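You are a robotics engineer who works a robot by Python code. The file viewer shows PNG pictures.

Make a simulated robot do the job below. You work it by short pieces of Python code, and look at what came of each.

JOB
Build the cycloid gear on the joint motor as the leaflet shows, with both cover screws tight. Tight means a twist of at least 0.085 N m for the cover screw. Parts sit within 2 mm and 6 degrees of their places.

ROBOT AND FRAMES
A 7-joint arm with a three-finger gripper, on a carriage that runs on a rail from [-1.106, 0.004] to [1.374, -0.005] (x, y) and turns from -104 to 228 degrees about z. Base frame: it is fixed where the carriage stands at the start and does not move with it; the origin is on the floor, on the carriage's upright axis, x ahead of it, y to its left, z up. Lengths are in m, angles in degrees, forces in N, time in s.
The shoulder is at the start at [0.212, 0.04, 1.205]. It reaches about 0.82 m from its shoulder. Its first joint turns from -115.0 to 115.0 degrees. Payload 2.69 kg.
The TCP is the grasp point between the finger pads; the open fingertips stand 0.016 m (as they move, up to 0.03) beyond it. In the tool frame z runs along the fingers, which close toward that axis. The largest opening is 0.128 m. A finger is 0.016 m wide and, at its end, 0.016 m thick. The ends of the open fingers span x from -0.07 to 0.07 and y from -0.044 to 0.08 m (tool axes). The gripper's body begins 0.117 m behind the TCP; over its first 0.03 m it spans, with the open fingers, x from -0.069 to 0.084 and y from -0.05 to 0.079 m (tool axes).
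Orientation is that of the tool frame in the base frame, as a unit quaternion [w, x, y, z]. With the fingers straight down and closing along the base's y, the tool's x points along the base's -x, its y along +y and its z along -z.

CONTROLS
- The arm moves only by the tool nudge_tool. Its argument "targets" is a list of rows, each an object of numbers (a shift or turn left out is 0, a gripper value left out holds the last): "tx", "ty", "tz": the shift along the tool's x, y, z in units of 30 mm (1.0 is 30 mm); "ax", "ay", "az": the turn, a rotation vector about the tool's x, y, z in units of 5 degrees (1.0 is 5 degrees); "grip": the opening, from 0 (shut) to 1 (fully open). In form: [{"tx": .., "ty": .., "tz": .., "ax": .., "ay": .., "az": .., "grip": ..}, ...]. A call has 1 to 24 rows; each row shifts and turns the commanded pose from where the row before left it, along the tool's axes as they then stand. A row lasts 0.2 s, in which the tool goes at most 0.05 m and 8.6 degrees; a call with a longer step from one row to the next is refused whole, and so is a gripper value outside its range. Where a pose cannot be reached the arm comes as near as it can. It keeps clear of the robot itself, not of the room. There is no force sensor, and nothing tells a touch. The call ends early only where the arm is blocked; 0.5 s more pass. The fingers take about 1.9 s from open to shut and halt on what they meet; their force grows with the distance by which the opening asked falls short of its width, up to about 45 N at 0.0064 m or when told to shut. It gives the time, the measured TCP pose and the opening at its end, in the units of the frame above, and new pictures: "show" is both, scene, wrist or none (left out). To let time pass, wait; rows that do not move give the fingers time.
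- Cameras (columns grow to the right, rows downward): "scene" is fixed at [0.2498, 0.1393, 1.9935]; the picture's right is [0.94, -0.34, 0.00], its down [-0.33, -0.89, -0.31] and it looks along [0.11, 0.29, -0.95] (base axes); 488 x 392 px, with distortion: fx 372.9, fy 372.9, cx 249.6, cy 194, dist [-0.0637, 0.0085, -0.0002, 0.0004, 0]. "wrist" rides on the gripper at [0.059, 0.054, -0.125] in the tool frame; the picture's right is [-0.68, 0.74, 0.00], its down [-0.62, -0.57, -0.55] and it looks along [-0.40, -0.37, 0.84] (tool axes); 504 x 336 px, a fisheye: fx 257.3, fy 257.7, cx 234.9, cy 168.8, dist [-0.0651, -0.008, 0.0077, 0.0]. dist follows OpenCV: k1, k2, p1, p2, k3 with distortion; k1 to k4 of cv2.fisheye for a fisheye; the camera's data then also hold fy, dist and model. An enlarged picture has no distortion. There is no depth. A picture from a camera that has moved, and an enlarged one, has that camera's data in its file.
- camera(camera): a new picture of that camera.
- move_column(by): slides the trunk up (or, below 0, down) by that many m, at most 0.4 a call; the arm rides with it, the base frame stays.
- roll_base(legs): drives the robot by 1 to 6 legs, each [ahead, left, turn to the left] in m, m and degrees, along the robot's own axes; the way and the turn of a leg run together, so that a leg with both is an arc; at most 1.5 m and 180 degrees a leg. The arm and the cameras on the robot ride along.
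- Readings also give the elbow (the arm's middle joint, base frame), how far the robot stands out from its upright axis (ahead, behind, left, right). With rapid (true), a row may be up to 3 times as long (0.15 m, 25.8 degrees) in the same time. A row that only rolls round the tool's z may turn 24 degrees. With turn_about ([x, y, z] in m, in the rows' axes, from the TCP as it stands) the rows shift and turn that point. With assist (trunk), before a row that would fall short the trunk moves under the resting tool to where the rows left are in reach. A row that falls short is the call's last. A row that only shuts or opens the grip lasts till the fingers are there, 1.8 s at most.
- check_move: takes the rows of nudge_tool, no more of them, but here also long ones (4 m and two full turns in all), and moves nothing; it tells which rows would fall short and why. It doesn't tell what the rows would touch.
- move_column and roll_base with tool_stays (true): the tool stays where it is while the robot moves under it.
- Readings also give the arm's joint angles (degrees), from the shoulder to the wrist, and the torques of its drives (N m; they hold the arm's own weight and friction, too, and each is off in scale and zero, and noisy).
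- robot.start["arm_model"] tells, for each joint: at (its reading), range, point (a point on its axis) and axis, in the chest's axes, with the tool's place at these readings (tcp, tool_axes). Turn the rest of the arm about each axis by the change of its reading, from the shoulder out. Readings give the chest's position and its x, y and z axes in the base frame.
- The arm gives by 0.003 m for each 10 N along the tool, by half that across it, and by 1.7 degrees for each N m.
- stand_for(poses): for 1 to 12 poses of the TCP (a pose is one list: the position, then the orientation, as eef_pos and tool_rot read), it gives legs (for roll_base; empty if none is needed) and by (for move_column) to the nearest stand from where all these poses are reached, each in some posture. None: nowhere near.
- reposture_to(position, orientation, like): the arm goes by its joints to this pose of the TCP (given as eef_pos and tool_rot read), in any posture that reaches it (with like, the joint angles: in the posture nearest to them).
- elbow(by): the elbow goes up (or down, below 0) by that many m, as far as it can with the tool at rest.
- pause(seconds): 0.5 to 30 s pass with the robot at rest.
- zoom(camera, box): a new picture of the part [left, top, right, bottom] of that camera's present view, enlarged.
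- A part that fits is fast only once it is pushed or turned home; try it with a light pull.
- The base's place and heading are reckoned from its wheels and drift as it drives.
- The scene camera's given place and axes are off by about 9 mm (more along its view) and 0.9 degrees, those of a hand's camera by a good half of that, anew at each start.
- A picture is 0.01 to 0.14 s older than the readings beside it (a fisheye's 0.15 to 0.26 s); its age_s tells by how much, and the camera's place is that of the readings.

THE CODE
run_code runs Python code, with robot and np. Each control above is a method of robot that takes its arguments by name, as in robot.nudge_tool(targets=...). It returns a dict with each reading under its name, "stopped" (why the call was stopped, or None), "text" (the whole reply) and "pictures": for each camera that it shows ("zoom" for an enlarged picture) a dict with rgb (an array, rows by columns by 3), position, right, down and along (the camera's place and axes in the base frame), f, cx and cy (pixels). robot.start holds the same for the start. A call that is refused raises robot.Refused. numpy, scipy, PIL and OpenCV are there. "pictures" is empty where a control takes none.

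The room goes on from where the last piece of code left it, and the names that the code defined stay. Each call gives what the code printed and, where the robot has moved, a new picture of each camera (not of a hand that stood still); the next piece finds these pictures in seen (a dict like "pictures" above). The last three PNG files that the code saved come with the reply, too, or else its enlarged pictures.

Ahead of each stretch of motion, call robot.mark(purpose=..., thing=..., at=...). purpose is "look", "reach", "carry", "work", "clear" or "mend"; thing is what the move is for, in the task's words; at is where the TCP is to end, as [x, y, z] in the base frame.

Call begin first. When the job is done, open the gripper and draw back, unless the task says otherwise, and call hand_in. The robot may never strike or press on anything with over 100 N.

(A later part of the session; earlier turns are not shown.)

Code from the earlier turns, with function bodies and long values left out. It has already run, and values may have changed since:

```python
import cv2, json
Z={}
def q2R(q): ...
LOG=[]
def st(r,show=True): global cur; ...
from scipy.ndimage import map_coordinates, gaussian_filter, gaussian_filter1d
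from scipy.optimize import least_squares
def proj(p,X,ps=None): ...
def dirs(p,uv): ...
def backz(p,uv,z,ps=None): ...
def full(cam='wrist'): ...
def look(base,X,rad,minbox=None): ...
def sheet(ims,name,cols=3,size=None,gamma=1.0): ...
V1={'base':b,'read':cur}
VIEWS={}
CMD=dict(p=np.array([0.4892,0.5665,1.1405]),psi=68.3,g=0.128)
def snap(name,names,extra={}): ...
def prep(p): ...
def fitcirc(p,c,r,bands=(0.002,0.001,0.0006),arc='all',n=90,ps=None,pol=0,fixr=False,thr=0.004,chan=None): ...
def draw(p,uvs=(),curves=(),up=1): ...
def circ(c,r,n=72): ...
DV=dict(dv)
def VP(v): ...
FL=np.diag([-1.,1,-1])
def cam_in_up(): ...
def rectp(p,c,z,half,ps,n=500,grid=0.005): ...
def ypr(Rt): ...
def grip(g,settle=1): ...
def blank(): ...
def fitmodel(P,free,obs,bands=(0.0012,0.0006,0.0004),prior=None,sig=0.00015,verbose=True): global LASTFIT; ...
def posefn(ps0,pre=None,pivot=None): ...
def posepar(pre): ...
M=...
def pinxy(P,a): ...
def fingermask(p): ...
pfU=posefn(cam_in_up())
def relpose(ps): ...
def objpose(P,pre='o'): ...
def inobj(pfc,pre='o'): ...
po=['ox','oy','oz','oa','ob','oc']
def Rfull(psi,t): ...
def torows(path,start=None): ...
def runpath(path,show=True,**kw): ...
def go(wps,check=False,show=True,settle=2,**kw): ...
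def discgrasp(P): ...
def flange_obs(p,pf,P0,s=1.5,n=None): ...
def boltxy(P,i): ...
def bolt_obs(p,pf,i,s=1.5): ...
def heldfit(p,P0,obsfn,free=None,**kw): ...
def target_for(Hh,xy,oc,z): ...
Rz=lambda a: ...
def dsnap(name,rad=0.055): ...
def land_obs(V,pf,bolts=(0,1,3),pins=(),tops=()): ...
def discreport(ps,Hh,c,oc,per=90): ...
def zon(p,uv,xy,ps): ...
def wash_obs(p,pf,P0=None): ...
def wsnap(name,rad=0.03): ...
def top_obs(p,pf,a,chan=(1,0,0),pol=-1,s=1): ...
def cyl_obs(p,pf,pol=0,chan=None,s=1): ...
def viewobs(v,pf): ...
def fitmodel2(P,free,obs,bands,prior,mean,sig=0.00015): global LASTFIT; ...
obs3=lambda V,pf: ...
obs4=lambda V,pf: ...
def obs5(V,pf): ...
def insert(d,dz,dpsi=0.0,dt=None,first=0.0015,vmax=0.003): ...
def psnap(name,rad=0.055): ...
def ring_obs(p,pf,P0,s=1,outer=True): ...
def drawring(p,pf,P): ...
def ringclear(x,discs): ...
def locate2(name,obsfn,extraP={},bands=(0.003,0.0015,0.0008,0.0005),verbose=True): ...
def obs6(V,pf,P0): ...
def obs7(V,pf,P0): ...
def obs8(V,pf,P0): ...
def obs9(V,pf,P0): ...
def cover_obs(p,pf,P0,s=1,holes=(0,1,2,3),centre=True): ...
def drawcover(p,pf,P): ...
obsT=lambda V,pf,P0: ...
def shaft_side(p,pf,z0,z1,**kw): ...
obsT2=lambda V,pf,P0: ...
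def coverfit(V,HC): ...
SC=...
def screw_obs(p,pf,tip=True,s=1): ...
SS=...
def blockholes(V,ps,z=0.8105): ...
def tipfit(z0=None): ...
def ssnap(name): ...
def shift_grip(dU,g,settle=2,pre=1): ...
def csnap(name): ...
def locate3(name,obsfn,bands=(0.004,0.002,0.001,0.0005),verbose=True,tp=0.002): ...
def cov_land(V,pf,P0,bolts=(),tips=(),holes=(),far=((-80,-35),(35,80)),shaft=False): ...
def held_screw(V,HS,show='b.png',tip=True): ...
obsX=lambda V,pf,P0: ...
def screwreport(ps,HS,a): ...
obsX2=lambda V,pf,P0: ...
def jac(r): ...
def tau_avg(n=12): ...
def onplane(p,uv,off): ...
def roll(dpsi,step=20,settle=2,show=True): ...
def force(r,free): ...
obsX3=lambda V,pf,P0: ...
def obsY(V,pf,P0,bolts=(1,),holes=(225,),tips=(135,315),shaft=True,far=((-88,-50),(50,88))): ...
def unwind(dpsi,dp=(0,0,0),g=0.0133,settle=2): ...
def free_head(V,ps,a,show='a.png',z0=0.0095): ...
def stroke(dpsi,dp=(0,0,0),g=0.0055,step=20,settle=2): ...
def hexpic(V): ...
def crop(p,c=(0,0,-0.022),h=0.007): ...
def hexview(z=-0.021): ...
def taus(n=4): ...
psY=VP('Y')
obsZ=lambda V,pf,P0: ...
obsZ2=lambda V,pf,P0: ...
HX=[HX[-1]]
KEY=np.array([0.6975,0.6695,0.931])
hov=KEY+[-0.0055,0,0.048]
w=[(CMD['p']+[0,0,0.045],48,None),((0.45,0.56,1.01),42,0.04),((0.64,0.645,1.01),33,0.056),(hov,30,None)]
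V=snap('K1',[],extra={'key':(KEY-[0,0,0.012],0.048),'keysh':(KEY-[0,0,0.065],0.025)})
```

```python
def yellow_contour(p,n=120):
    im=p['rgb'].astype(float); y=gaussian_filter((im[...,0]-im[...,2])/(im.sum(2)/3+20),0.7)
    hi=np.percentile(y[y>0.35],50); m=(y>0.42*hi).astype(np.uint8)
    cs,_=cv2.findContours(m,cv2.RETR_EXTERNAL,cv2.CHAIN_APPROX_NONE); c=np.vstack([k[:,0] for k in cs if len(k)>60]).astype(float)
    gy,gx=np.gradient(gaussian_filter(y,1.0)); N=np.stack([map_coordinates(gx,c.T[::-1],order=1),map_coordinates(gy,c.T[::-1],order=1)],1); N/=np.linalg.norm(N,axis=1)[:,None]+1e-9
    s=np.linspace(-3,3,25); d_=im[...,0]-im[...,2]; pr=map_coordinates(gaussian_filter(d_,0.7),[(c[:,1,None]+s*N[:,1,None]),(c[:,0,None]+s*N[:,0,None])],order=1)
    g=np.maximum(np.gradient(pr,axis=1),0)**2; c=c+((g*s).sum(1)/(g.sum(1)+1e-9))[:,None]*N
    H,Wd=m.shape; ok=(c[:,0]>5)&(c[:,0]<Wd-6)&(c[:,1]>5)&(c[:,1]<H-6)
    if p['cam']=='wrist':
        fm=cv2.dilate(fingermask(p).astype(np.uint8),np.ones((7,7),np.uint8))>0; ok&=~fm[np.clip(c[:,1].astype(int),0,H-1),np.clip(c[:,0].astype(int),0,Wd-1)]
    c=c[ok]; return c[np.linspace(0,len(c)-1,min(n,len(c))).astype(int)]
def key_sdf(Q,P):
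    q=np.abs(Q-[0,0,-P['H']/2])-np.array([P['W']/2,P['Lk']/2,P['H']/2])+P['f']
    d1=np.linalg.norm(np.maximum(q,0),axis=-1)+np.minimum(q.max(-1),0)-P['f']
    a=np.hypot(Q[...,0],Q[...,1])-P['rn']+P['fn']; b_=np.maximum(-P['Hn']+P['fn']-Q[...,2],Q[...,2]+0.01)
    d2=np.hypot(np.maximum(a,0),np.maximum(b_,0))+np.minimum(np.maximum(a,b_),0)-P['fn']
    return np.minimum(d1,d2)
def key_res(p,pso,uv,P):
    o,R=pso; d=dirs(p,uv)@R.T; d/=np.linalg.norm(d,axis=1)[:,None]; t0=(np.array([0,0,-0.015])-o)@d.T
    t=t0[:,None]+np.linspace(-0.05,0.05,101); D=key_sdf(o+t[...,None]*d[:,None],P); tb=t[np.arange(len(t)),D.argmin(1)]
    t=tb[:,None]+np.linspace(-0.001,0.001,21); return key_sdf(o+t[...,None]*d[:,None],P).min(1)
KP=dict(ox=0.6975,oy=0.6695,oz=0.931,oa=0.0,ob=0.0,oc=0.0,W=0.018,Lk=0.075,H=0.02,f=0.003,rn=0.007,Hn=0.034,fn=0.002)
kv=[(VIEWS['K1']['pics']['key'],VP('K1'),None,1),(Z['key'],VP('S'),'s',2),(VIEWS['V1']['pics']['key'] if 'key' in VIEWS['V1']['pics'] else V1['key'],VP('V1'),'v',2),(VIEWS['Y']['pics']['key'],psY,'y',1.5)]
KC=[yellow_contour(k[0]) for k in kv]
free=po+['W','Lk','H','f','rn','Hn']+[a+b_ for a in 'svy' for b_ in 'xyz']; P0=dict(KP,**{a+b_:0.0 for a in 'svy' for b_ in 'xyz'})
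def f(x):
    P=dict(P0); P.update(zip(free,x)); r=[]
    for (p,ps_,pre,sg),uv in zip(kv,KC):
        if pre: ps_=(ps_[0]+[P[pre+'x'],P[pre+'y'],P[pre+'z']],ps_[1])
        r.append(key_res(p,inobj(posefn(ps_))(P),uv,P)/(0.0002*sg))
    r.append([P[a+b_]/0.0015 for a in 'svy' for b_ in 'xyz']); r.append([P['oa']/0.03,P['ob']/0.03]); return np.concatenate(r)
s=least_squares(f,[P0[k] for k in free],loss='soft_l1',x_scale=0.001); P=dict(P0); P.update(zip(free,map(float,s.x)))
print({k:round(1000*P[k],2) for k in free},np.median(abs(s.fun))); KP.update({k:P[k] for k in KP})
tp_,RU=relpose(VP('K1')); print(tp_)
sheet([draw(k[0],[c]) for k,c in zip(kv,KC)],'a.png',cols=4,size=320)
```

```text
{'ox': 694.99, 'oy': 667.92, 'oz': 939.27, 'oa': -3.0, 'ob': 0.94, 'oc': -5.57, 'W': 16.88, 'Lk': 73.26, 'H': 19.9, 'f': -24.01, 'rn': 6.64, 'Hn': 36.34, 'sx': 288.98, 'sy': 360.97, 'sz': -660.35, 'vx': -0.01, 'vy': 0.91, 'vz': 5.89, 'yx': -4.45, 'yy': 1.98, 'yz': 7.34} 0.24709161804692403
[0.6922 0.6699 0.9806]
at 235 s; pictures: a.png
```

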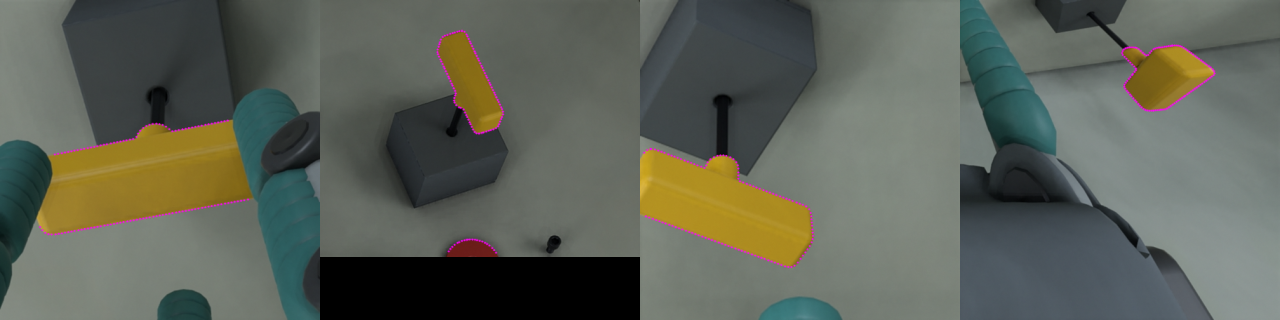

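```python
KC[1]=KC[1][KC[1][:,1]<300]
def f(x):
    P=dict(P0); P.update(zip(free,x)); r=[]
    for (p,ps_,pre,sg),uv in zip(kv,KC):
        if pre: ps_=(ps_[0]+[P[pre+'x'],P[pre+'y'],P[pre+'z']],ps_[1])
        r.append(key_res(p,inobj(posefn(ps_))(P),uv,P)/(0.0002*sg))
    r.append(np.tile([P[a+b_]/0.003 for a in 'svy' for b_ in 'xyz'],9)); r.append([P['oa']/0.03,P['ob']/0.03]); r.append(np.tile([(P['f']-0.003)/0.003],4)); return np.concatenate(r)
s=least_squares(f,[P0[k] for k in free],loss='soft_l1',x_scale=0.001); P=dict(P0); P.update(zip(free,map(float,s.x)))
print({k:round(1000*P[k],2) for k in free},np.median(abs(s.fun))); KP.update({k:P[k] for k in KP})
p=VIEWS['K1']['pics']['keysh']; 
for z in (0.85,0.851): print(backz(p,[[236,230]],z,VP('K1')))
f_=fitcirc(p,backz(p,[[236,230]],0.8505,VP('K1'))[0],0.0043,(0.001,0.0006),arc=(60,300),ps=VP('K1'),pol=1); print(f_['c'],f_['r'])
sheet([rectp(p,f_['c'],0.8505,0.008,VP('K1'),n=400,grid=0.002)],'a.png',gamma=0.45)
```

```text
{'ox': 697.97, 'oy': 666.97, 'oz': 934.16, 'oa': -0.49, 'ob': 4.85, 'oc': -4.99, 'W': 20.05, 'Lk': 75.57, 'H': 21.63, 'f': 4.2, 'rn': 6.87, 'Hn': 37.29, 'sx': 1.47, 'sy': -0.02, 'sz': 0.57, 'vx': 1.47, 'vy': -0.64, 'vz': 1.57, 'yx': -0.26, 'yy': -0.64, 'yz': 2.01} 0.10941770705318997
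[[0.6986 0.6668 0.85  ]]
[[0.6982 0.6669 0.851 ]]
[0.698  0.6668 0.8505] 0.004038020063796232
at 235 s; pictures: a.png
```

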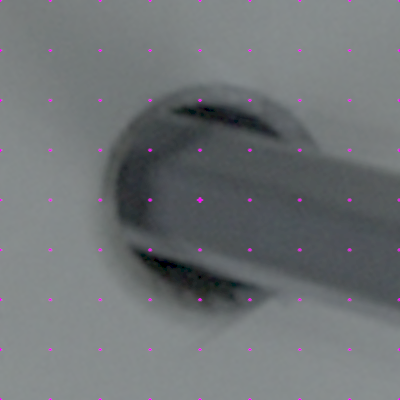

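```python
dlt=np.array([KP['ox']-0.0059,KP['oy'],KP['oz']+0.0075])-tp_; print(dlt)
go([(CMD['p']+dlt*[1,0.8,0.35],29.7,None),(CMD['p']+dlt*[1,0.8,1],None,0.042)],vmax=0.012)
def keyfit(Pk,free=('ox','oy','oz','oc'),show=None):
    b=dict(full(),pose=cam_in_up()); t,Ro=objpose(Pk); p=look(b,t-[0,0,0.012],0.046); uv=yellow_contour(p,160); free=list(free)
    def f(x):
        P=dict(Pk); P.update(zip(free,x)); return np.r_[key_res(p,inobj(pfU)(P),uv,P)/0.0002,[(P[k]-Pk[k])/(0.003 if k in('ox','oy','oz') else 0.03) for k in free]]
    s=least_squares(f,[Pk[k] for k in free],loss='soft_l1',x_scale=0.001); P=dict(Pk); P.update(zip(free,map(float,s.x)))
    print({k:round(1000*P[k],2) for k in free},'med',round(0.2*np.median(abs(s.fun)),3))
    if show: sheet([draw(p,[uv])],show,size=400)
    return P
HKY=dict(KP,ox=0.0059*np.cos(np.radians(30)),oy=-0.0059*np.sin(np.radians(30)),oz=-0.0075,oc=np.radians(-30),oa=0.0,ob=0.0)
Q=keyfit(HKY,show='a.png'); print('off',np.array([Q['ox']-HKY['ox'],Q['oy']-HKY['oy']])*1000,np.degrees(Q['oc']))
```

```text
[-0.0001 -0.0029 -0.039 ]
t=237.3 p [0.6904 0.6677 0.9378] ypr [29.66  0.28 -0.16] gap 0.0416 stopped None 
   q [-13.6, 11.3, 55.9, 55.7, -23.1, 81.3, 17.6] tau [0.34, 0.07, -17.65, -5.82, 0.02, -0.04, -0.03] base [0.4865, -0.0004, 68.3] chestz 1.1399
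   cmd [0.6919 0.6672 0.94  ] 29.7 err mm [-1.5  0.5 -2.2] rows 7
{'ox': 5.16, 'oy': -2.74, 'oz': -5.41, 'oc': -523.16} med 0.031
off [0.047  0.2081] -29.974806718800398
at 237 s; pictures: scene, wrist, a.png
```

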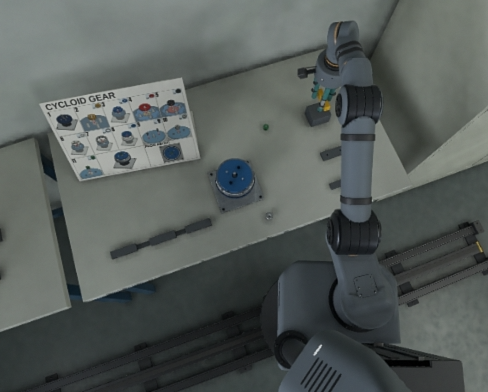

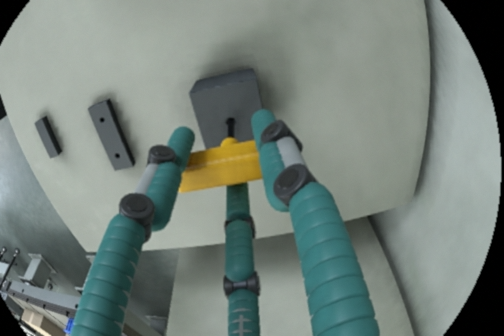

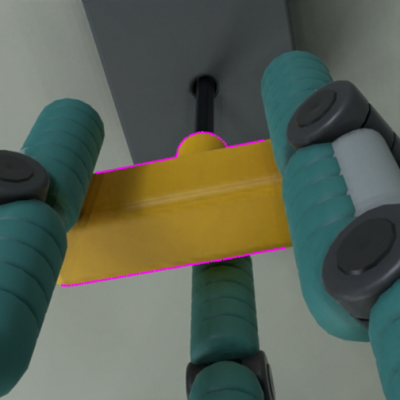

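```python
grip(0.024,settle=2)
KHOME=dict(cmd={k:np.copy(v) for k,v in CMD.items()},read=np.array(cur['eef_pos']))
HKY=keyfit(Q,free=('ox','oy','oz','oc'))
V=snap('K2',[],extra={'hold':([0.698,0.667,0.85],0.05),'keysh':([0.698,0.667,0.86],0.02)}); DV['K2']=np.zeros(6)
robot.mark(purpose='carry',thing='hex key',at=[0.35,0.539,1.03])
go([(CMD['p']+[0,0,0.062],None,None)],vmax=0.014)
V=snap('K3',[],extra={'hold':([0.698,0.667,0.85],0.05),'keysh':([0.698,0.667,0.875],0.024)}); DV['K3']=np.zeros(6)
HKY=keyfit(HKY)
sheet([V['pics']['keysh']['rgb']],'a.png',gamma=0.5,size=700)
```

```text
t=238.6 p [0.6906 0.6677 0.9377] ypr [29.66  0.28 -0.16] gap 0.0304 stopped None 
   q [-13.6, 11.3, 56.0, 55.7, -23.1, 81.3, 17.6] tau [0.0, -0.1, -17.76, -5.81, 0.05, -0.02, -0.02] base [0.4865, -0.0004, 68.3] chestz 1.1399
{'ox': 5.11, 'oy': -3.68, 'oz': -5.79, 'oc': -525.93} med 0.084
t=240.3 p [0.6921 0.6676 1.0026] ypr [29.55  0.25 -0.05] gap 0.0295 stopped None 
   q [-10.5, 7.3, 52.6, 47.2, -29.2, 96.4, 12.6] tau [0.33, -0.17, -17.7, -5.93, 0.02, -0.05, -0.01] base [0.4865, -0.0004, 68.3] chestz 1.1399
   cmd [0.6919 0.6672 1.002 ] 29.7 err mm [0.2 0.4 0.6] rows 8
{'ox': 5.13, 'oy': -3.62, 'oz': -5.77, 'oc': -528.92} med 0.053
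at 240 s; pictures: scene, wrist, a.png
```

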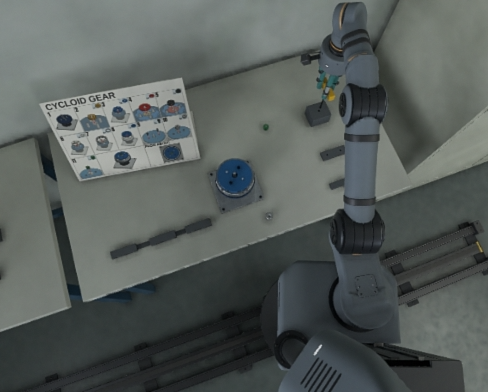

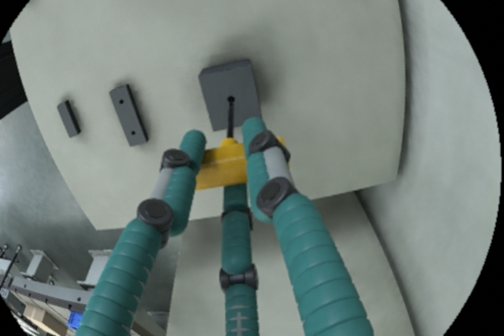

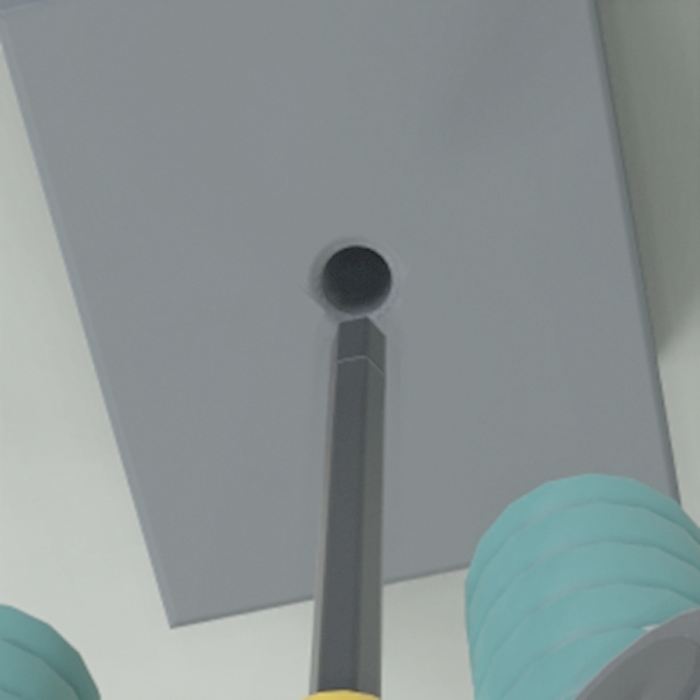

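```python
def fitlines(P,free,obs,bands=(4,2.5,1.5),prior={},verbose=True,sig=0.3):
    """obs: (pic,posefn,segfn(P)->list of (A,B,pol,n)), weights in px; pol: sign of brightness change along image normal pointing away from ref"""
    P=dict(P);P0=dict(P)
    for band in bands:
        D=[]
        for p,pf,sf in obs:
            im=prep(p).mean(2); ps=pf(P); dat=[]
            for k,(A,B,ref,n) in enumerate(sf(P)):
                a,b_,c=proj(p,np.array([A,B,ref]),ps); t=(b_-a)/np.linalg.norm(b_-a); nn=np.array([t[1],-t[0]]); nn*=np.sign(nn@(a-c))
                pts=a+np.linspace(0.12,0.88,n)[:,None]*(b_-a); s=np.linspace(-band,band,41)
                pr=map_coordinates(im,[pts[:,1,None]+s*nn[1],pts[:,0,None]+s*nn[0]],order=3,mode='nearest'); g=np.gradient(pr,axis=1)/(s[1]-s[0])
                j=np.clip(g.argmax(1),1,39); i=np.arange(n); den=np.minimum(g[i,j-1]-2*g[i,j]+g[i,j+1],-1e-12); off=s[j]+np.clip(0.5*(g[i,j-1]-g[i,j+1])/den,-1,1)*(s[1]-s[0])
                ok=(g[i,j]>0.004)&(j>1)&(j<39); dat.append((k,(pts+off[:,None]*nn)[ok]))
            D.append((p,pf,sf,dat))
        def f(x):
            Q=dict(P);Q.update(zip(free,x)); r=[]
            for p,pf,sf,dat in D:
                ps=pf(Q); sg=sf(Q)
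                for k,uv in dat:
                    a,b_=proj(p,np.array(sg[k][:2]),ps); t=(b_-a)/np.linalg.norm(b_-a); r.append((uv-a)@np.array([t[1],-t[0]])/sig)
            r.append([(Q[k]-P0[k])/prior.get(k,0.005) for k in free]); return np.concatenate(r)
        s_=least_squares(f,[P[k] for k in free],loss='soft_l1',x_scale=0.001); P.update(zip(free,map(float,s_.x)))
    sd=np.sqrt(np.diag(np.linalg.pinv(s_.jac.T@s_.jac)))
    if verbose: print(' '.join('%s=%.2f(%.2f)'%(k,P[k]*1000,e*1000) for k,e in zip(free,sd)),'med px',round(sig*np.median(abs(s_.fun)),2))
    global LASTL; LASTL=D; return P
def hexsegs(o,ends=True):
    def geo(P):
        ang=P['ph']+np.radians(30+60*np.arange(6)); U=np.stack([np.cos(ang),np.sin(ang),0*ang],1); T_=np.array([P['x'],P['y'],P['z']]); ax=np.array([P['sx'],P['sy'],1.0]); return T_,ax,U
    def mk(P0):
        T_,ax,U=geo(P0); v=T_-o; lat=np.array([-v[1],v[0],0]); i1,i2=(U@lat).argmax(),(U@lat).argmin()
        vn=v[:2]/np.linalg.norm(v[:2]); faces=[i for i in range(6) if ((U[i]+U[(i+1)%6])[:2]@vn)/1.732<-0.35]
        def sf(P):
            T_,ax,U=geo(P); R1=P['a']/np.sqrt(3); R2=P['a2']/np.sqrt(3); out=[]
            for i in (i1,i2):
                out.append((T_+ax*0.012+R2*U[i],T_+ax*P['top']+R2*U[i],T_+ax*0.03,24)); out.append((T_+R1*U[i],T_+ax*0.007+R1*U[i],T_+ax*0.003,5))
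            if ends:
                for i in faces: out.append((T_+R1*U[i],T_+R1*U[(i+1)%6],T_+ax*0.004,7))
            return out
        return sf
    return mk
sb=full('scene'); q=look(sb,[0.698,0.667,0.875],0.035,minbox=36); psS=VP('S'); psK=VP('K3'); pk=V['pics']['keysh']
fw=fitcirc(pk,[0.698,0.667,0.8505],0.0037,(0.002,0.001,0.0005),arc=(100,260),ps=psK,pol=1); fs=fitcirc(q,[0.697,0.667,0.8505],0.0037,(0.002,0.001,0.0006),arc=(100,260),ps=psS,pol=1); print(fw['c'],fw['r'],fs['c'],fs['r'])
psS2=(psS[0]+fw['c']-fs['c'],psS[1])
tp_,RU=relpose(psK); c=tp_+RU@[HKY['ox'],HKY['oy'],HKY['oz']]; print(c)
tipz=zon(pk,np.array([[352,322]])*504/700,c+[-0.0025,0,0],psK); print(tipz)
KT=dict(x=c[0],y=c[1],z=tipz[2],ph=np.radians(180),a=0.0047,a2=0.005,sx=0.0,sy=0.0,top=0.05)
ims=[]
for p_,ps_ in ((pk,psK),(q,psS2)):
    ims.append(draw(p_,curves=[proj(p_,np.array(s_[:2]),ps_) for s_ in hexsegs(ps_[0])(KT)(KT)],up=1.3))
sheet(ims,'a.png',gamma=0.5)
```

```text
[0.6974 0.6669 0.8505] 0.0037462444183890093 [0.6967 0.6671 0.8505] 0.003745277025639147
[0.6985 0.6666 0.9965]
[0.6961 0.667  0.868 ]
at 240 s; pictures: a.png
```

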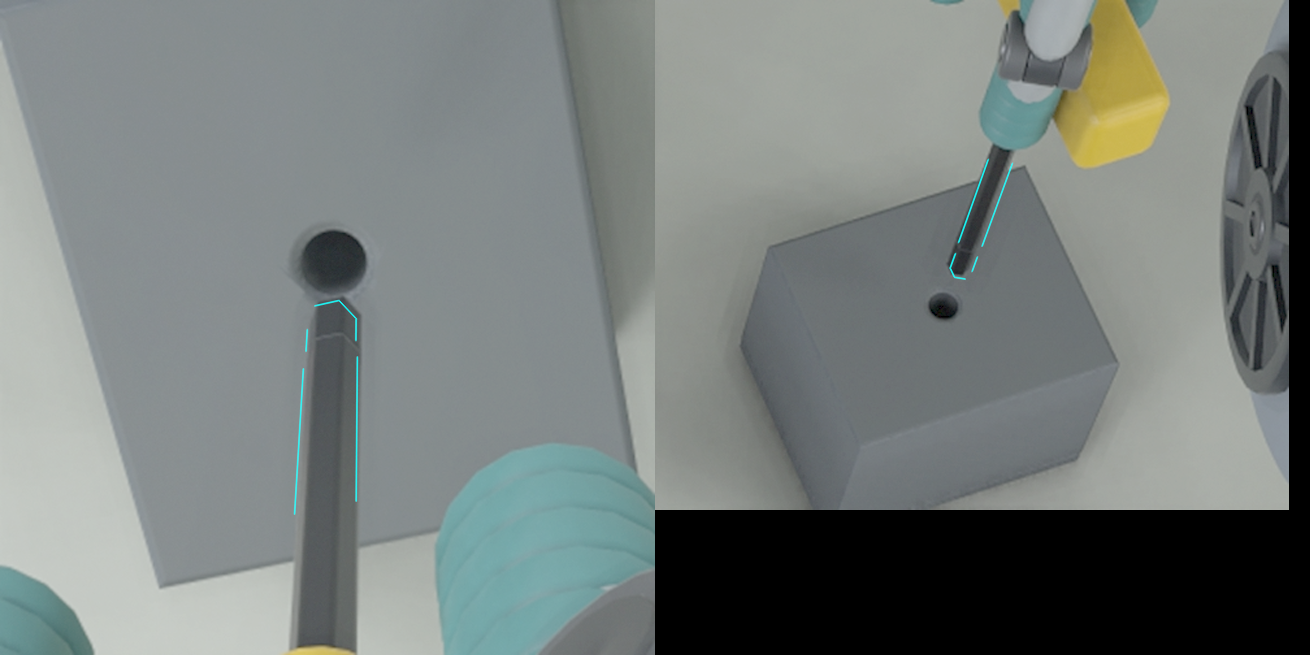

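```python
def hexsf(verts,faces,tipverts=None):
    def sf(P):
        ang=P['ph']+np.radians(30+60*np.arange(6)); U=np.stack([np.cos(ang),np.sin(ang),0*ang],1); T_=np.array([P['x'],P['y'],P['z']]); ax=np.array([P['sx'],P['sy'],1.0])
        R1=P['a']/np.sqrt(3); R2=P['a2']/np.sqrt(3); out=[]
        for i in verts: out.append((T_+ax*0.012+R2*U[i],T_+ax*P['top']+R2*U[i],T_+ax*0.03,24))
        for i in (verts if tipverts is None else tipverts): out.append((T_+R1*U[i],T_+ax*0.007+R1*U[i],T_+ax*0.003,5))
        for i in faces: out.append((T_+R1*U[i],T_+R1*U[(i+1)%6],T_+ax*0.004,7))
        return out
    return sf
KT.update(x=0.6962,y=0.6671,z=0.8682,sx=0.012,sy=-0.004)
obsK=[(pk,posefn(psK),hexsf((4,0),(4,5))),(q,posefn(psS2),hexsf((5,1),(5,0)))]
KT=fitlines(KT,['x','y','z','a','a2','sx','sy'],obsK,prior=dict(a=0.0003,a2=0.0003,sx=0.03,sy=0.03))
sheet([draw(p_,[uv for k,uv in dat],up=1.3)[180:560,200:460] for p_,pf,sf,dat in LASTL],'a.png',gamma=0.5)
TIP=RU.T@(np.array([KT['x'],KT['y'],KT['z']])-tp_); AXU=RU.T@np.array([KT['sx'],KT['sy'],1]); print('tip in U',TIP*1000,'axis',AXU,'axis at handle top',(TIP+AXU*(HKY['oz']-TIP[2]))*1000)
```

```text
x=697.72(0.08) y=666.90(0.03) z=863.55(0.12) a=4.33(0.08) a2=5.49(0.01) sx=12.41(2.60) sy=-8.11(0.97) med px 0.22
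tip in U [   4.9853   -2.7268 -138.7563] axis [ 0.0039 -0.0148  1.    ] axis at handle top [ 5.499  -4.6946 -5.7708]
at 240 s; pictures: a.png
```

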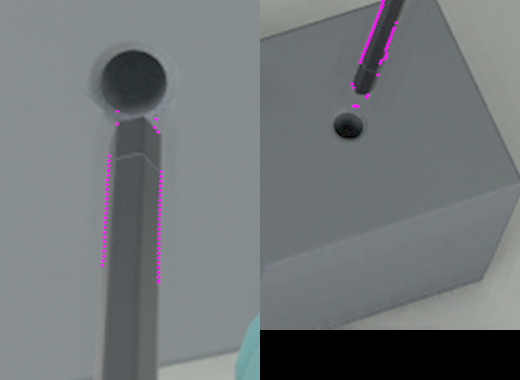

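```python
def cropup(p,c,h,up=8,gamma=0.5,stretch=True):
    x0,y0=int(c[0]-h),int(c[1]-h); im=p['rgb'][y0:y0+2*h,x0:x0+2*h].astype(float)
    if stretch: lo,hi=np.percentile(im,[0.5,99.5]); im=np.clip((im-lo)/(hi-lo),0,1)**0.8*255
    return cv2.resize(im.astype(np.uint8),None,fx=up,fy=up,interpolation=cv2.INTER_CUBIC),(x0,y0)
pk2=look(V['base'],[0.6965,0.667,0.872],0.012,minbox=40); cA=proj(pk2,[0.6965,0.667,0.870],psK)[0]; cB_=proj(q,[0.6965,0.667,0.868],psS2)[0]
A,oA=cropup(pk2,cA,50,6); B,oB=cropup(q,cB_,30,10); print(oA,oB); sheet([A,B],'a.png')
```

```text
(204, 200) (198, 177)
at 240 s; pictures: a.png
```

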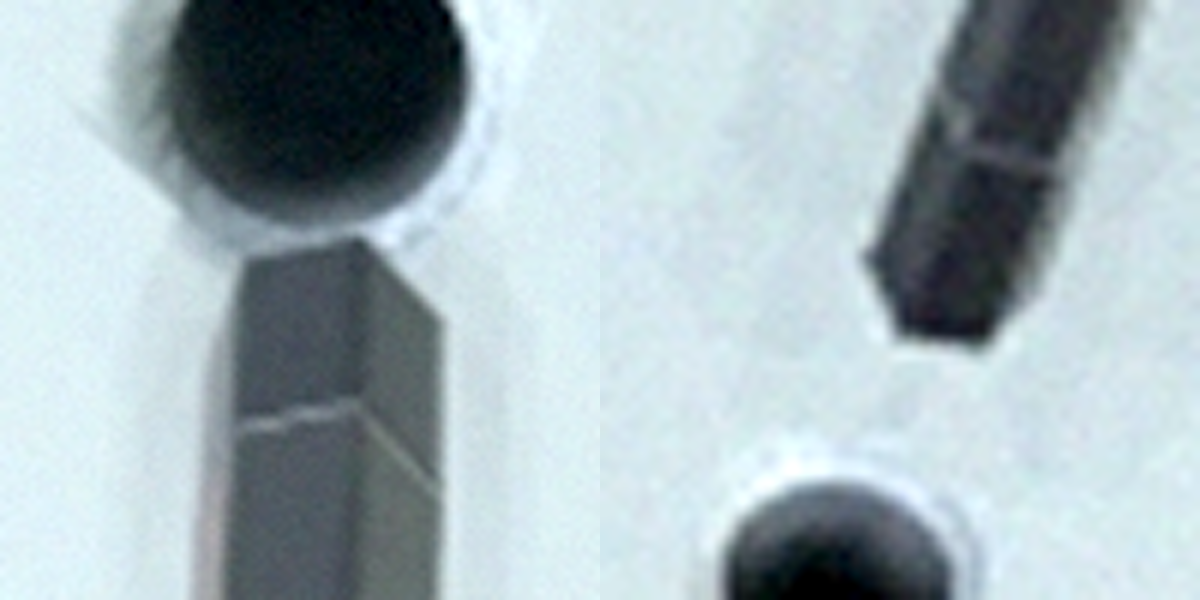

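```python
wA={210:(244,262),150:(359,237),90:(446,320)}; wB={150:(266,258),210:(297,335),270:(386,350)}
def f(x):
    r=[]
    for p_,ps_,dct,o_,up in ((pk2,psK,wA,oA,6),(q,psS2,wB,oB,10)):
        for a,uv in dct.items():
            an=np.radians(a)+x[4]; Xv=x[:3]+x[3]/np.sqrt(3)*np.array([np.cos(an),np.sin(an),0])
            r.append(proj(p_,Xv,ps_)[0]-((np.array(uv)+0.5)/up-0.5+o_))
    return np.concatenate(r)
s=least_squares(f,[0.6962,0.667,0.868,0.0047,0.0],x_scale=[.001]*4+[.05]); print(s.x*1000,np.round(s.fun,2))
TIP=RU.T@(s.x[:3]-tp_); print('tip in U',TIP*1000,'handle top',1000*np.array([HKY['ox'],HKY['oy'],HKY['oz']]),'tip rel hole',1000*(s.x[:3]-fw['c']))
# sockets from the scene camera
q2=look(sb,[M['mx'],M['my'],0.912],0.036,minbox=36)
ims=[rectp(q2,pinxy(M,a),SC['oz']+0.006,0.007,psS,n=300,grid=0) for a in (45,225)]
ims=[(np.clip(i/np.percentile(i,60),0,1)**0.6*255).astype(np.uint8) for i in ims]; sheet(ims,'a.png')
```

```text
[697.8516 667.2304 869.2703   4.8645   4.1535] [-0.07 -0.19  0.38 -0.45 -0.35  0.16  0.16  0.19  0.53 -0.18  0.35 -0.32]
tip in U [   5.2483   -2.5092 -133.0352] handle top [ 5.1318 -3.6155 -5.7699] tip rel hole [ 0.4147  0.3392 18.7703]
at 240 s; pictures: a.png
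```

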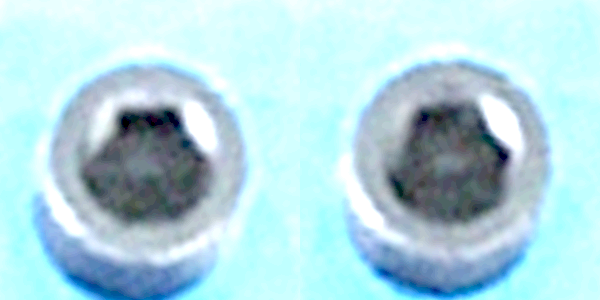

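```python
PHU=np.degrees(s.x[4])+180-ypr(RU@FL)[0]; print('hex normal in U',PHU%60)
def sock_pic(p,ps,a,h=0.006,n=300):
    i=rectp(p,pinxy(M,a),SC['oz']+0.0058,h,ps,n=n,grid=0).astype(float); g=i.mean(2); c=g[n//4:3*n//4,n//4:3*n//4]
    lo,hi=np.percentile(c,[2,97]); return (np.clip((i-lo)/(hi-lo),0,1)**0.7*255).astype(np.uint8)
Vz=VIEWS['Z5']; s45=sock_pic(Vz['pics']['t45'],Vz['ps'],45)
def keytcp(psi,xy,z): return np.r_[xy,z]-Rz(psi)@TIP
robot.mark(purpose='carry',thing='hex key',at=[float(x) for x in keytcp(60,pinxy(M,45),0.911)])
tg=keytcp(60,pinxy(M,45),0.933)+[-0.0012,-0.0012,0]
w=[((0.68,0.655,1.03),32,None),((0.55,0.60,1.075),45,None),((0.39,0.545,1.075),57,None),(tg,60,None)]
go(w,check=True); go(w,vmax=0.035,settle=3)
def ksnap(name,a):
    ex={'cov':([M['mx'],M['my'],M['zf']+0.032],0.062),'t0':([M['mx'],M['my'],M['zf']+0.045],0.014)}
    for a_ in (45,135,225,315): ex['t%d'%a_]=([*pinxy(M,a_),M['zf']+0.036],0.011)
    for i in range(4): ex['bolt%d'%i]=([*boltxy(M,i),0.809],0.015)
    return snap(name,[],extra=ex)
V=ksnap('W1',45)
obsW=lambda V,pf,P0:obsY(V,pf,P0,bolts=(0,1,3),holes=(),far=((-110,-50),(50,110)))
ps=locate3('W1',obsW)
sheet([s45]+[sock_pic(V['pics']['t%d'%a],ps,a) for a in (45,225)]+[cv2.resize(V['pics']['cov']['rgb'],(300,300))],'a.png',cols=4)
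```

```text
hex normal in U 30.77196159699335
11 every row is in reach
t=243.6 p [0.3481 0.5356 1.0649] ypr [59.75  0.    0.  ] gap 0.0295 stopped None 
   q [-42.5, 3.4, 18.0, 94.7, -22.7, 79.8, 24.8] tau [0.39, -0.16, -11.73, -5.81, -0.03, -0.02, -0.02] base [0.4865, -0.0004, 68.3] chestz 1.14
   cmd [0.3508 0.5347 1.066 ] 60.0 err mm [-2.7  0.9 -1.1] rows 16
ex=0.14(0.11) ey=-0.27(0.09) ez=0.74(0.11) ea=1.57(0.42) eb=-2.19(0.48) ec=0.90(0.37) | med res mm 0.037 n 211
at 244 s; pictures: scene, wrist, a.png
```

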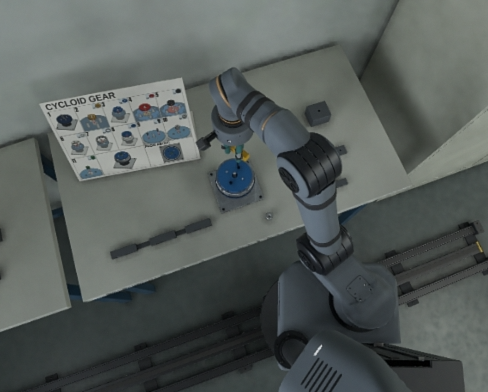

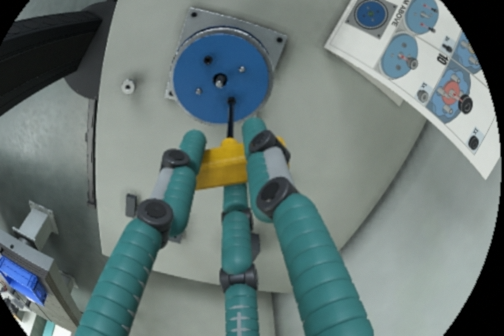

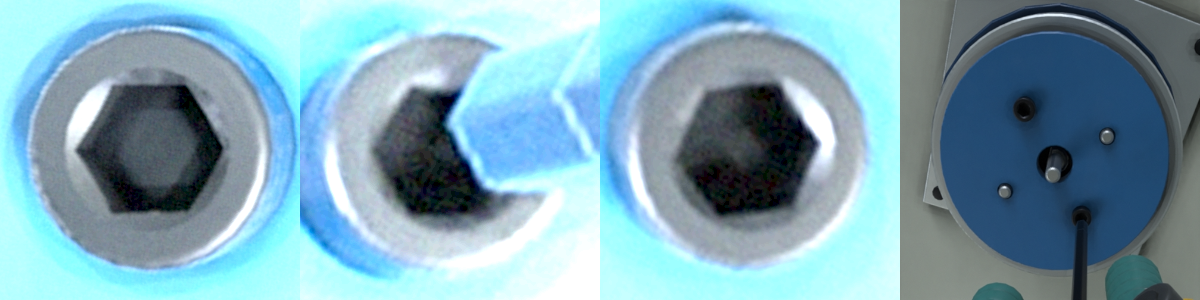

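```python
ZH=SC['oz']+0.0060
def keyreport(ps,a,n):
    tp_,RU=relpose(ps); tip=tp_+RU@TIP; d=np.r_[np.array(pinxy(M,a))-tip[:2],0]; da=(n-(ypr(RU@FL)[0]+PHU)+30)%60-30
    print('tool',tp_,np.round(ypr(RU@FL),2),'need mm',np.round(1000*d[:2],2),'deg %.2f'%da,'tip over head %.2f'%(1000*(tip[2]-ZH))); return d,da,tip[2]-ZH
def keyview(V,ps,a,name='a.png'):
    tp_,RU=relpose(ps); tip=tp_+RU@TIP; ang=np.radians(ypr(RU@FL)[0]+PHU+30+60*np.arange(7)); hexp=tip+0.00486/np.sqrt(3)*np.stack([np.cos(ang),np.sin(ang),0*ang],1)
    c=np.r_[pinxy(M,a),ZH]; out=[]
    pw=look(dict(V['base'],pose=ps),c+[0,0,0.002],0.01,minbox=36); sb=full('scene'); qs=look(sb,c,0.012,minbox=30)
    for p_,ps_,h,up in ((pw,ps,60,4),(qs,PSS,40,6)):
        im,o_=cropup(p_,proj(p_,c+[0,0,0.002],ps_)[0],h,up)
        for cu in (hexp,circ(c-[0,0,0.0003],SS['r'])):
            uv=(proj(p_,cu,ps_)-o_+0.5)*up-0.5; cv2.polylines(im,[np.round(uv*16).astype(np.int32)],False,(255,0,0),1,cv2.LINE_AA,4)
        out.append(im)
    sheet(out,name)
# scene pose tied to the motor frame
sb=full('scene'); q2=look(sb,[M['mx'],M['my'],0.912],0.036,minbox=36); pfs=posefn(VP('S'),'e',pivot=[M['mx'],M['my'],0.91])
P=fitmodel(dict(M,**posepar('e')),['ex','ey'],top_obs(q2,pfs,0)+top_obs(q2,pfs,135)+top_obs(q2,pfs,315)+[(q2,pfs,'arc',lambda P:(*pinxy(P,225),ZH-0.0003,SS['r']),dict(arc='far',pol=1,chan=[0,0,1]))],bands=(0.0012,0.0006)); PSS=pfs(P)
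d,da,hz=keyreport(ps,45,31.5)
go([(CMD['p']+d*0.8+[0,0,-0.007],CMD['psi']+da,None),(CMD['p']+d*0.8+[0,0,-(hz-0.003)],None,None)],vmax=0.007)
V=ksnap('W2',45); ps=locate3('W2',obsW); d,da,hz=keyreport(ps,45,31.5); keyview(V,ps,45)
```

```text
ex=0.01(0.03) ey=0.40(0.04) | med res mm 0.065 n 72
tool [0.3485 0.5353 1.0656] [59.82 -0.09 -0.14] need mm [3.08 0.56] deg 0.90 tip over head 18.42
t=244.9 p [0.351  0.5348 1.0498] ypr [60.67  0.12 -0.2 ] gap 0.0295 stopped None 
   q [-42.3, 3.7, 18.8, 97.5, -21.1, 75.3, 25.1] tau [0.19, -0.1, -12.22, -5.85, -0.05, 0.04, -0.05] base [0.4865, -0.0004, 68.3] chestz 1.14
   cmd [0.3533 0.5351 1.0506] 60.9 err mm [-2.3 -0.3 -0.8] rows 6
ex=-1.19(0.10) ey=0.31(0.08) ez=1.16(0.12) ea=1.05(0.43) eb=-2.43(0.48) ec=0.78(0.39) | med res mm 0.042 n 204
tool [0.3517 0.5363 1.0493] [60.64 -0.1  -0.13] need mm [-0.05 -0.53] deg 0.09 tip over head 2.13
at 245 s; pictures: scene, wrist, a.png
```

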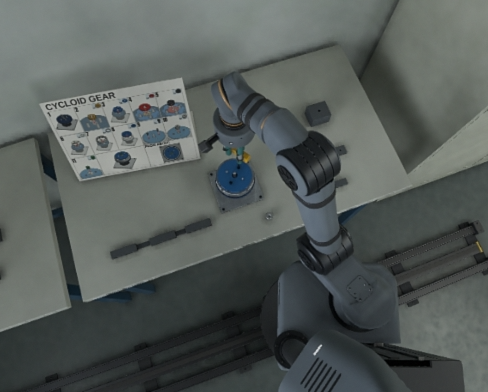

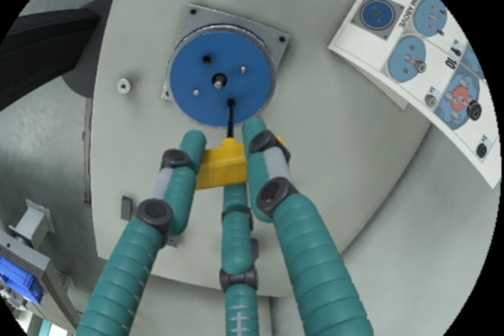

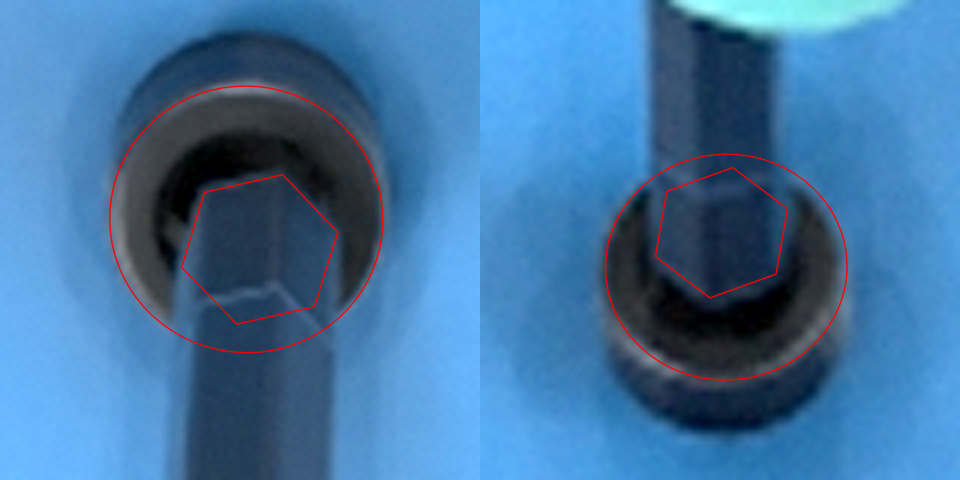

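```python
FREE=np.mean([l['joint torques'] for l in LOG[-2:]],0)
go([(CMD['p']+[0,-0.0006,-0.0007],None,None)],nmin=2)
V=ksnap('W3',45); ps=locate3('W3',obsW); d,da,hz=keyreport(ps,45,31.5); force(cur,FREE); keyview(V,ps,45)
```

```text
t=245.8 p [0.3505 0.5349 1.049 ] ypr [60.67  0.12 -0.2 ] gap 0.0295 stopped None 
   q [-42.4, 3.7, 18.6, 97.7, -21.1, 75.2, 25.3] tau [0.06, 0.05, -11.57, -6.05, -0.01, -0.05, -0.07] base [0.4865, -0.0004, 68.3] chestz 1.14
   cmd [0.3533 0.5345 1.0499] 60.9 err mm [-2.8  0.4 -0.9] rows 4
ex=-0.33(0.10) ey=0.31(0.08) ez=-1.21(0.11) ea=1.15(0.42) eb=-0.63(0.47) ec=1.82(0.37) | med res mm 0.035 n 207
tool [0.3513 0.5352 1.0493] [60.61 -0.1  -0.13] need mm [0.34 0.59] deg 0.12 tip over head 2.20
F [-0.5  0.9 -1.2] tau7 -0.07
at 246 s; pictures: scene, wrist, a.png
```

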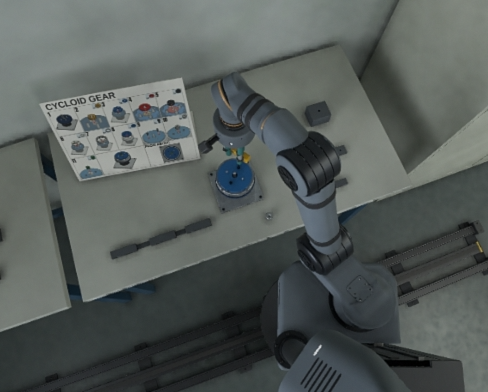

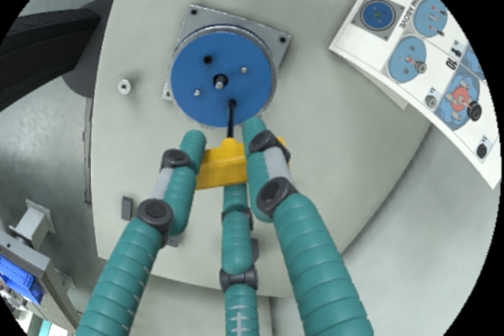

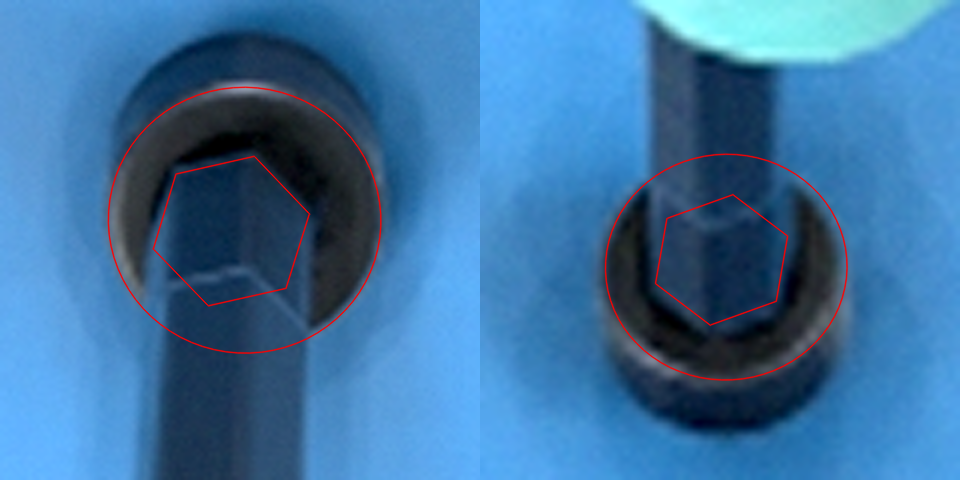

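```python
go([(CMD['p']+[0.0001,0.0001,-0.0016],None,None)],nmin=2)
V=ksnap('W4',45); ps=locate3('W4',obsW); d,da,hz=keyreport(ps,45,31.5); force(cur,FREE); keyview(V,ps,45)
```

```text
t=246.7 p [0.352  0.5345 1.0468] ypr [60.67  0.12 -0.2 ] gap 0.0295 stopped None 
   q [-42.3, 3.8, 18.7, 97.9, -20.9, 74.8, 25.2] tau [-0.72, -0.3, -12.32, -5.48, -0.1, -0.04, -0.01] base [0.4865, -0.0004, 68.3] chestz 1.14
   cmd [0.3534 0.5346 1.0483] 60.9 err mm [-1.4 -0.1 -1.5] rows 4
ex=-1.80(0.10) ey=-0.22(0.09) ez=-0.56(0.12) ea=0.94(0.44) eb=-1.95(0.48) ec=1.72(0.38) | med res mm 0.044 n 206
tool [0.3519 0.5355 1.0479] [60.65 -0.09 -0.14] need mm [-0.21  0.31] deg 0.08 tip over head 0.74
F [-0.9 -1.   0.8] tau7 -0.01
at 247 s; pictures: scene, wrist, a.png
```

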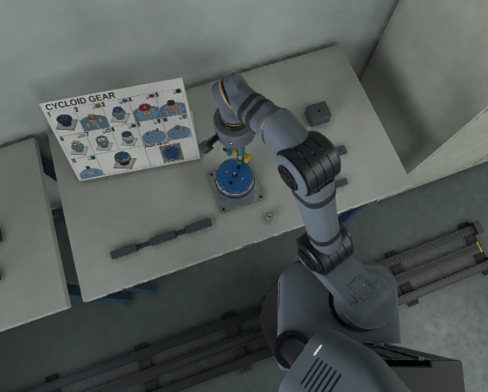

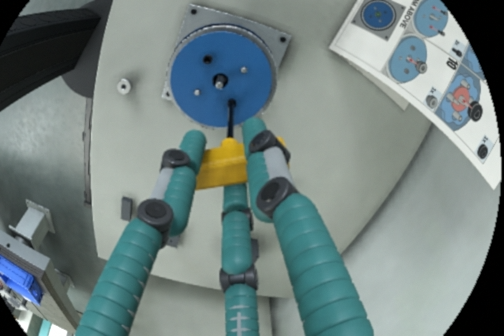

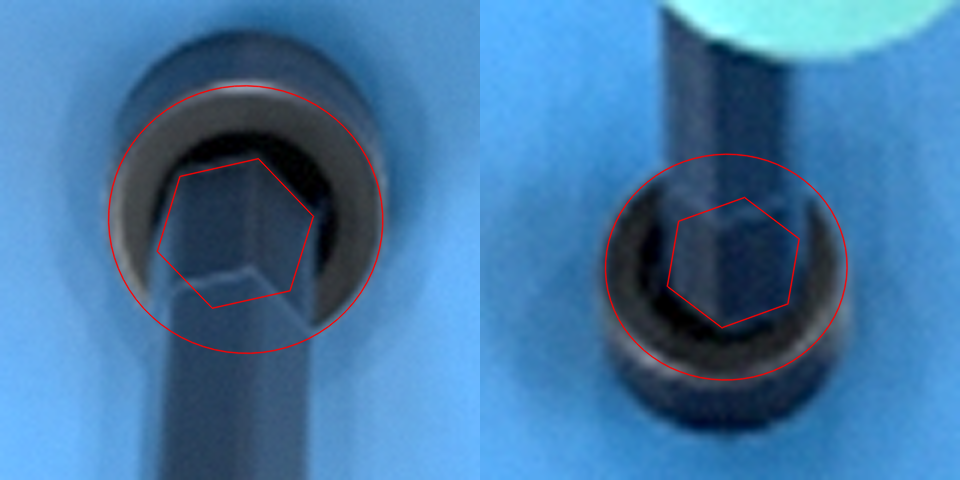

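```python
go([(CMD['p']+[-0.0001,0.00015,-0.0038],None,None)],vmax=0.0016)
V=ksnap('W5',45); ps=locate3('W5',obsW); d,da,hz=keyreport(ps,45,31.5); force(cur,FREE); Q=keyfit(HKY); keyview(V,ps,45)
```

```text
t=248.0 p [0.3519 0.535  1.0445] ypr [60.67  0.06 -0.1 ] gap 0.0295 stopped None 
   q [-42.4, 3.8, 18.9, 98.4, -20.6, 73.9, 25.6] tau [0.36, -0.17, -11.38, -5.07, -0.02, -0.07, 0.02] base [0.4865, -0.0004, 68.3] chestz 1.14
   cmd [0.3533 0.5348 1.0445] 60.9 err mm [-1.4  0.2 -0. ] rows 6
ex=0.59(0.10) ey=0.60(0.08) ez=0.28(0.11) ea=1.47(0.44) eb=-1.05(0.48) ec=0.14(0.38) | med res mm 0.032 n 203
tool [0.3516 0.5356 1.0449] [60.62 -0.13 -0.08] need mm [0.16 0.09] deg 0.11 tip over head -2.27
F [ 0.2 -0.5 -1.8] tau7 0.02
{'ox': 5.16, 'oy': -3.61, 'oz': -5.88, 'oc': -528.44} med 0.051
at 248 s; pictures: scene, wrist, a.png
```

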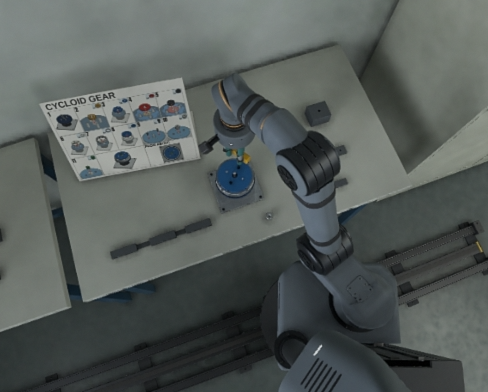

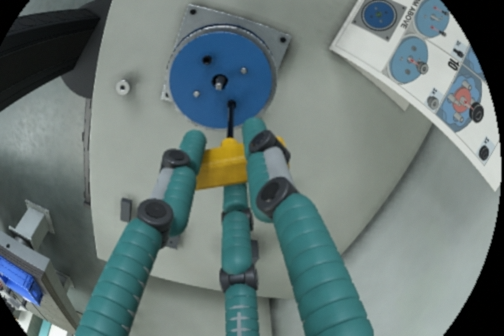

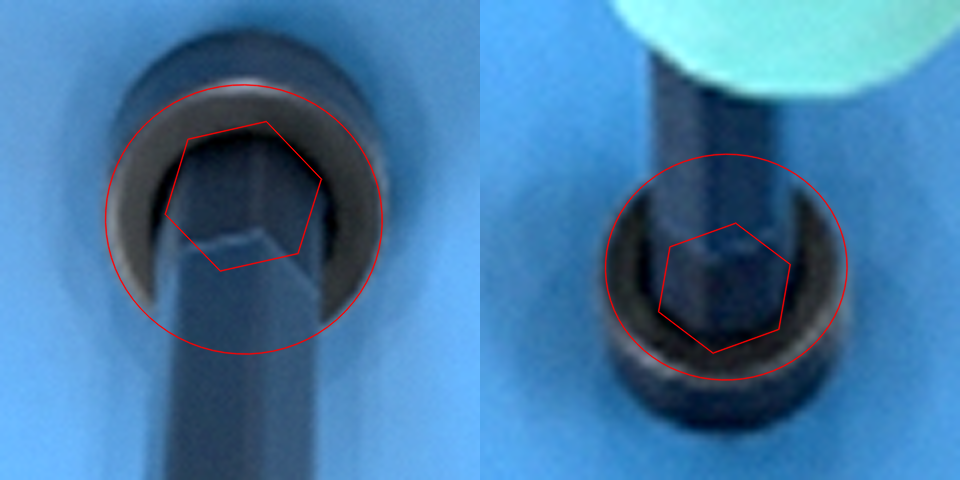

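```python
def keyturn(dpsi,dz=0.0,n=3,settle=1):
    tipc=CMD['p']+Rz(CMD['psi'])@TIP; path=[]
    for k in range(1,n+1):
        psi=CMD['psi']+dpsi*k/n; path.append(np.r_[tipc-Rz(psi)@TIP+[0,0,dz*min(1,2*k/n)],psi,CMD['g'],CMD['t']])
    path=np.array(path+path[-1:]*settle); r=runpath(path,show=False)
    print('cmd psi %.1f'%CMD['psi'],'read %.2f'%ypr(q2R(r['tool_rot']))[0],'tau',r['joint torques'],'gap',r['finger_gap']); return r['joint torques'][6]
robot.mark(purpose='work',thing='cover screw',at=[float(x) for x in CMD['p']])
t7=keyturn(-8,dz=-0.0007)
for i in range(5):
    if t7>0.14: break
    t7=keyturn(-5,n=2)
V=ksnap('W6',45); ps=locate3('W6',obsW); d,da,hz=keyreport(ps,45,31.5); Q=keyfit(HKY); keyview(V,ps,45)
```

```text
cmd psi 52.9 read 52.87 tau [-0.11, 0.31, -10.19, -4.32, -0.13, -0.07, 0.05] gap 0.0295
cmd psi 47.9 read 48.16 tau [0.11, 0.18, -9.92, -4.25, 0.07, 0.08, 0.21] gap 0.0295
ex=-0.31(0.11) ey=0.44(0.08) ez=0.10(0.11) ea=-6.24(0.42) eb=-0.40(0.50) ec=3.82(0.40) | med res mm 0.036 n 187
tool [0.351  0.5374 1.0448] [48.4   0.08 -0.2 ] need mm [0.26 0.  ] deg 12.33 tip over head -2.34
{'ox': 5.18, 'oy': -3.64, 'oz': -5.88, 'oc': -527.23} med 0.056
at 250 s; pictures: scene, wrist, a.png
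```

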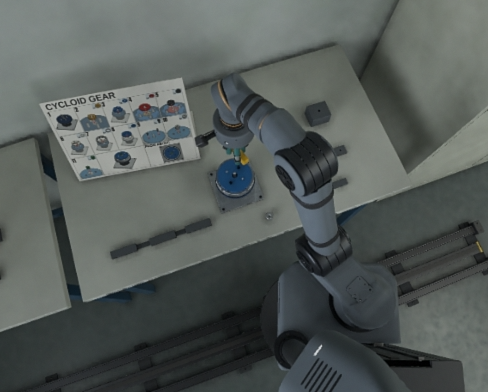

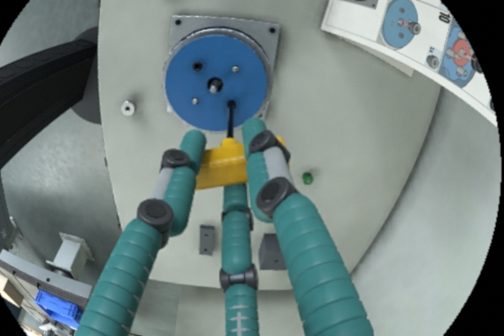

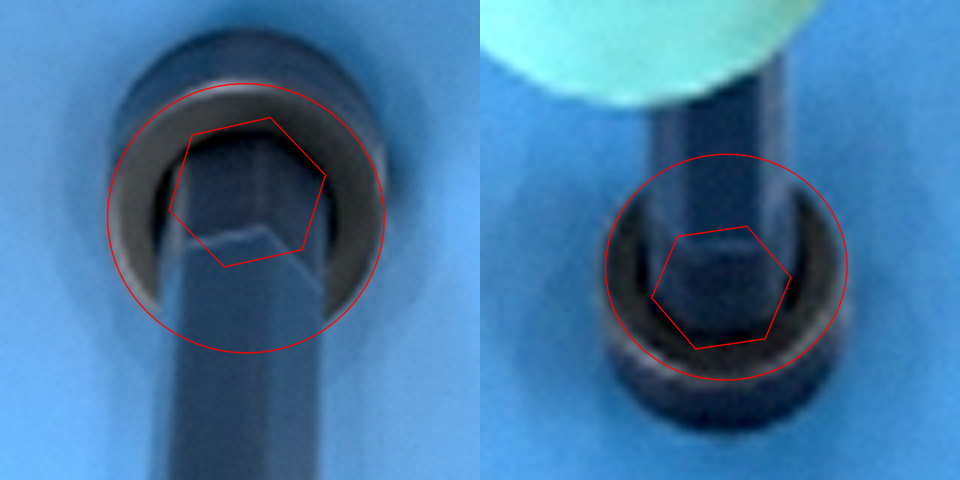

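```python
T_=taus(3); print(T_.mean(0),ypr(q2R(cur['tool_rot'])),CMD['psi']); blank()
```

```text
tau7 [0.13 0.13 0.1 ] mean 0.12 gap 0.0295
[ 0.4067  0.06   -9.95   -4.3733  0.08    0.0967  0.12  ] [48.0528  0.0934 -0.2094] 47.90484059400583
at 252 s; pictures: scene, wrist, a.png
```

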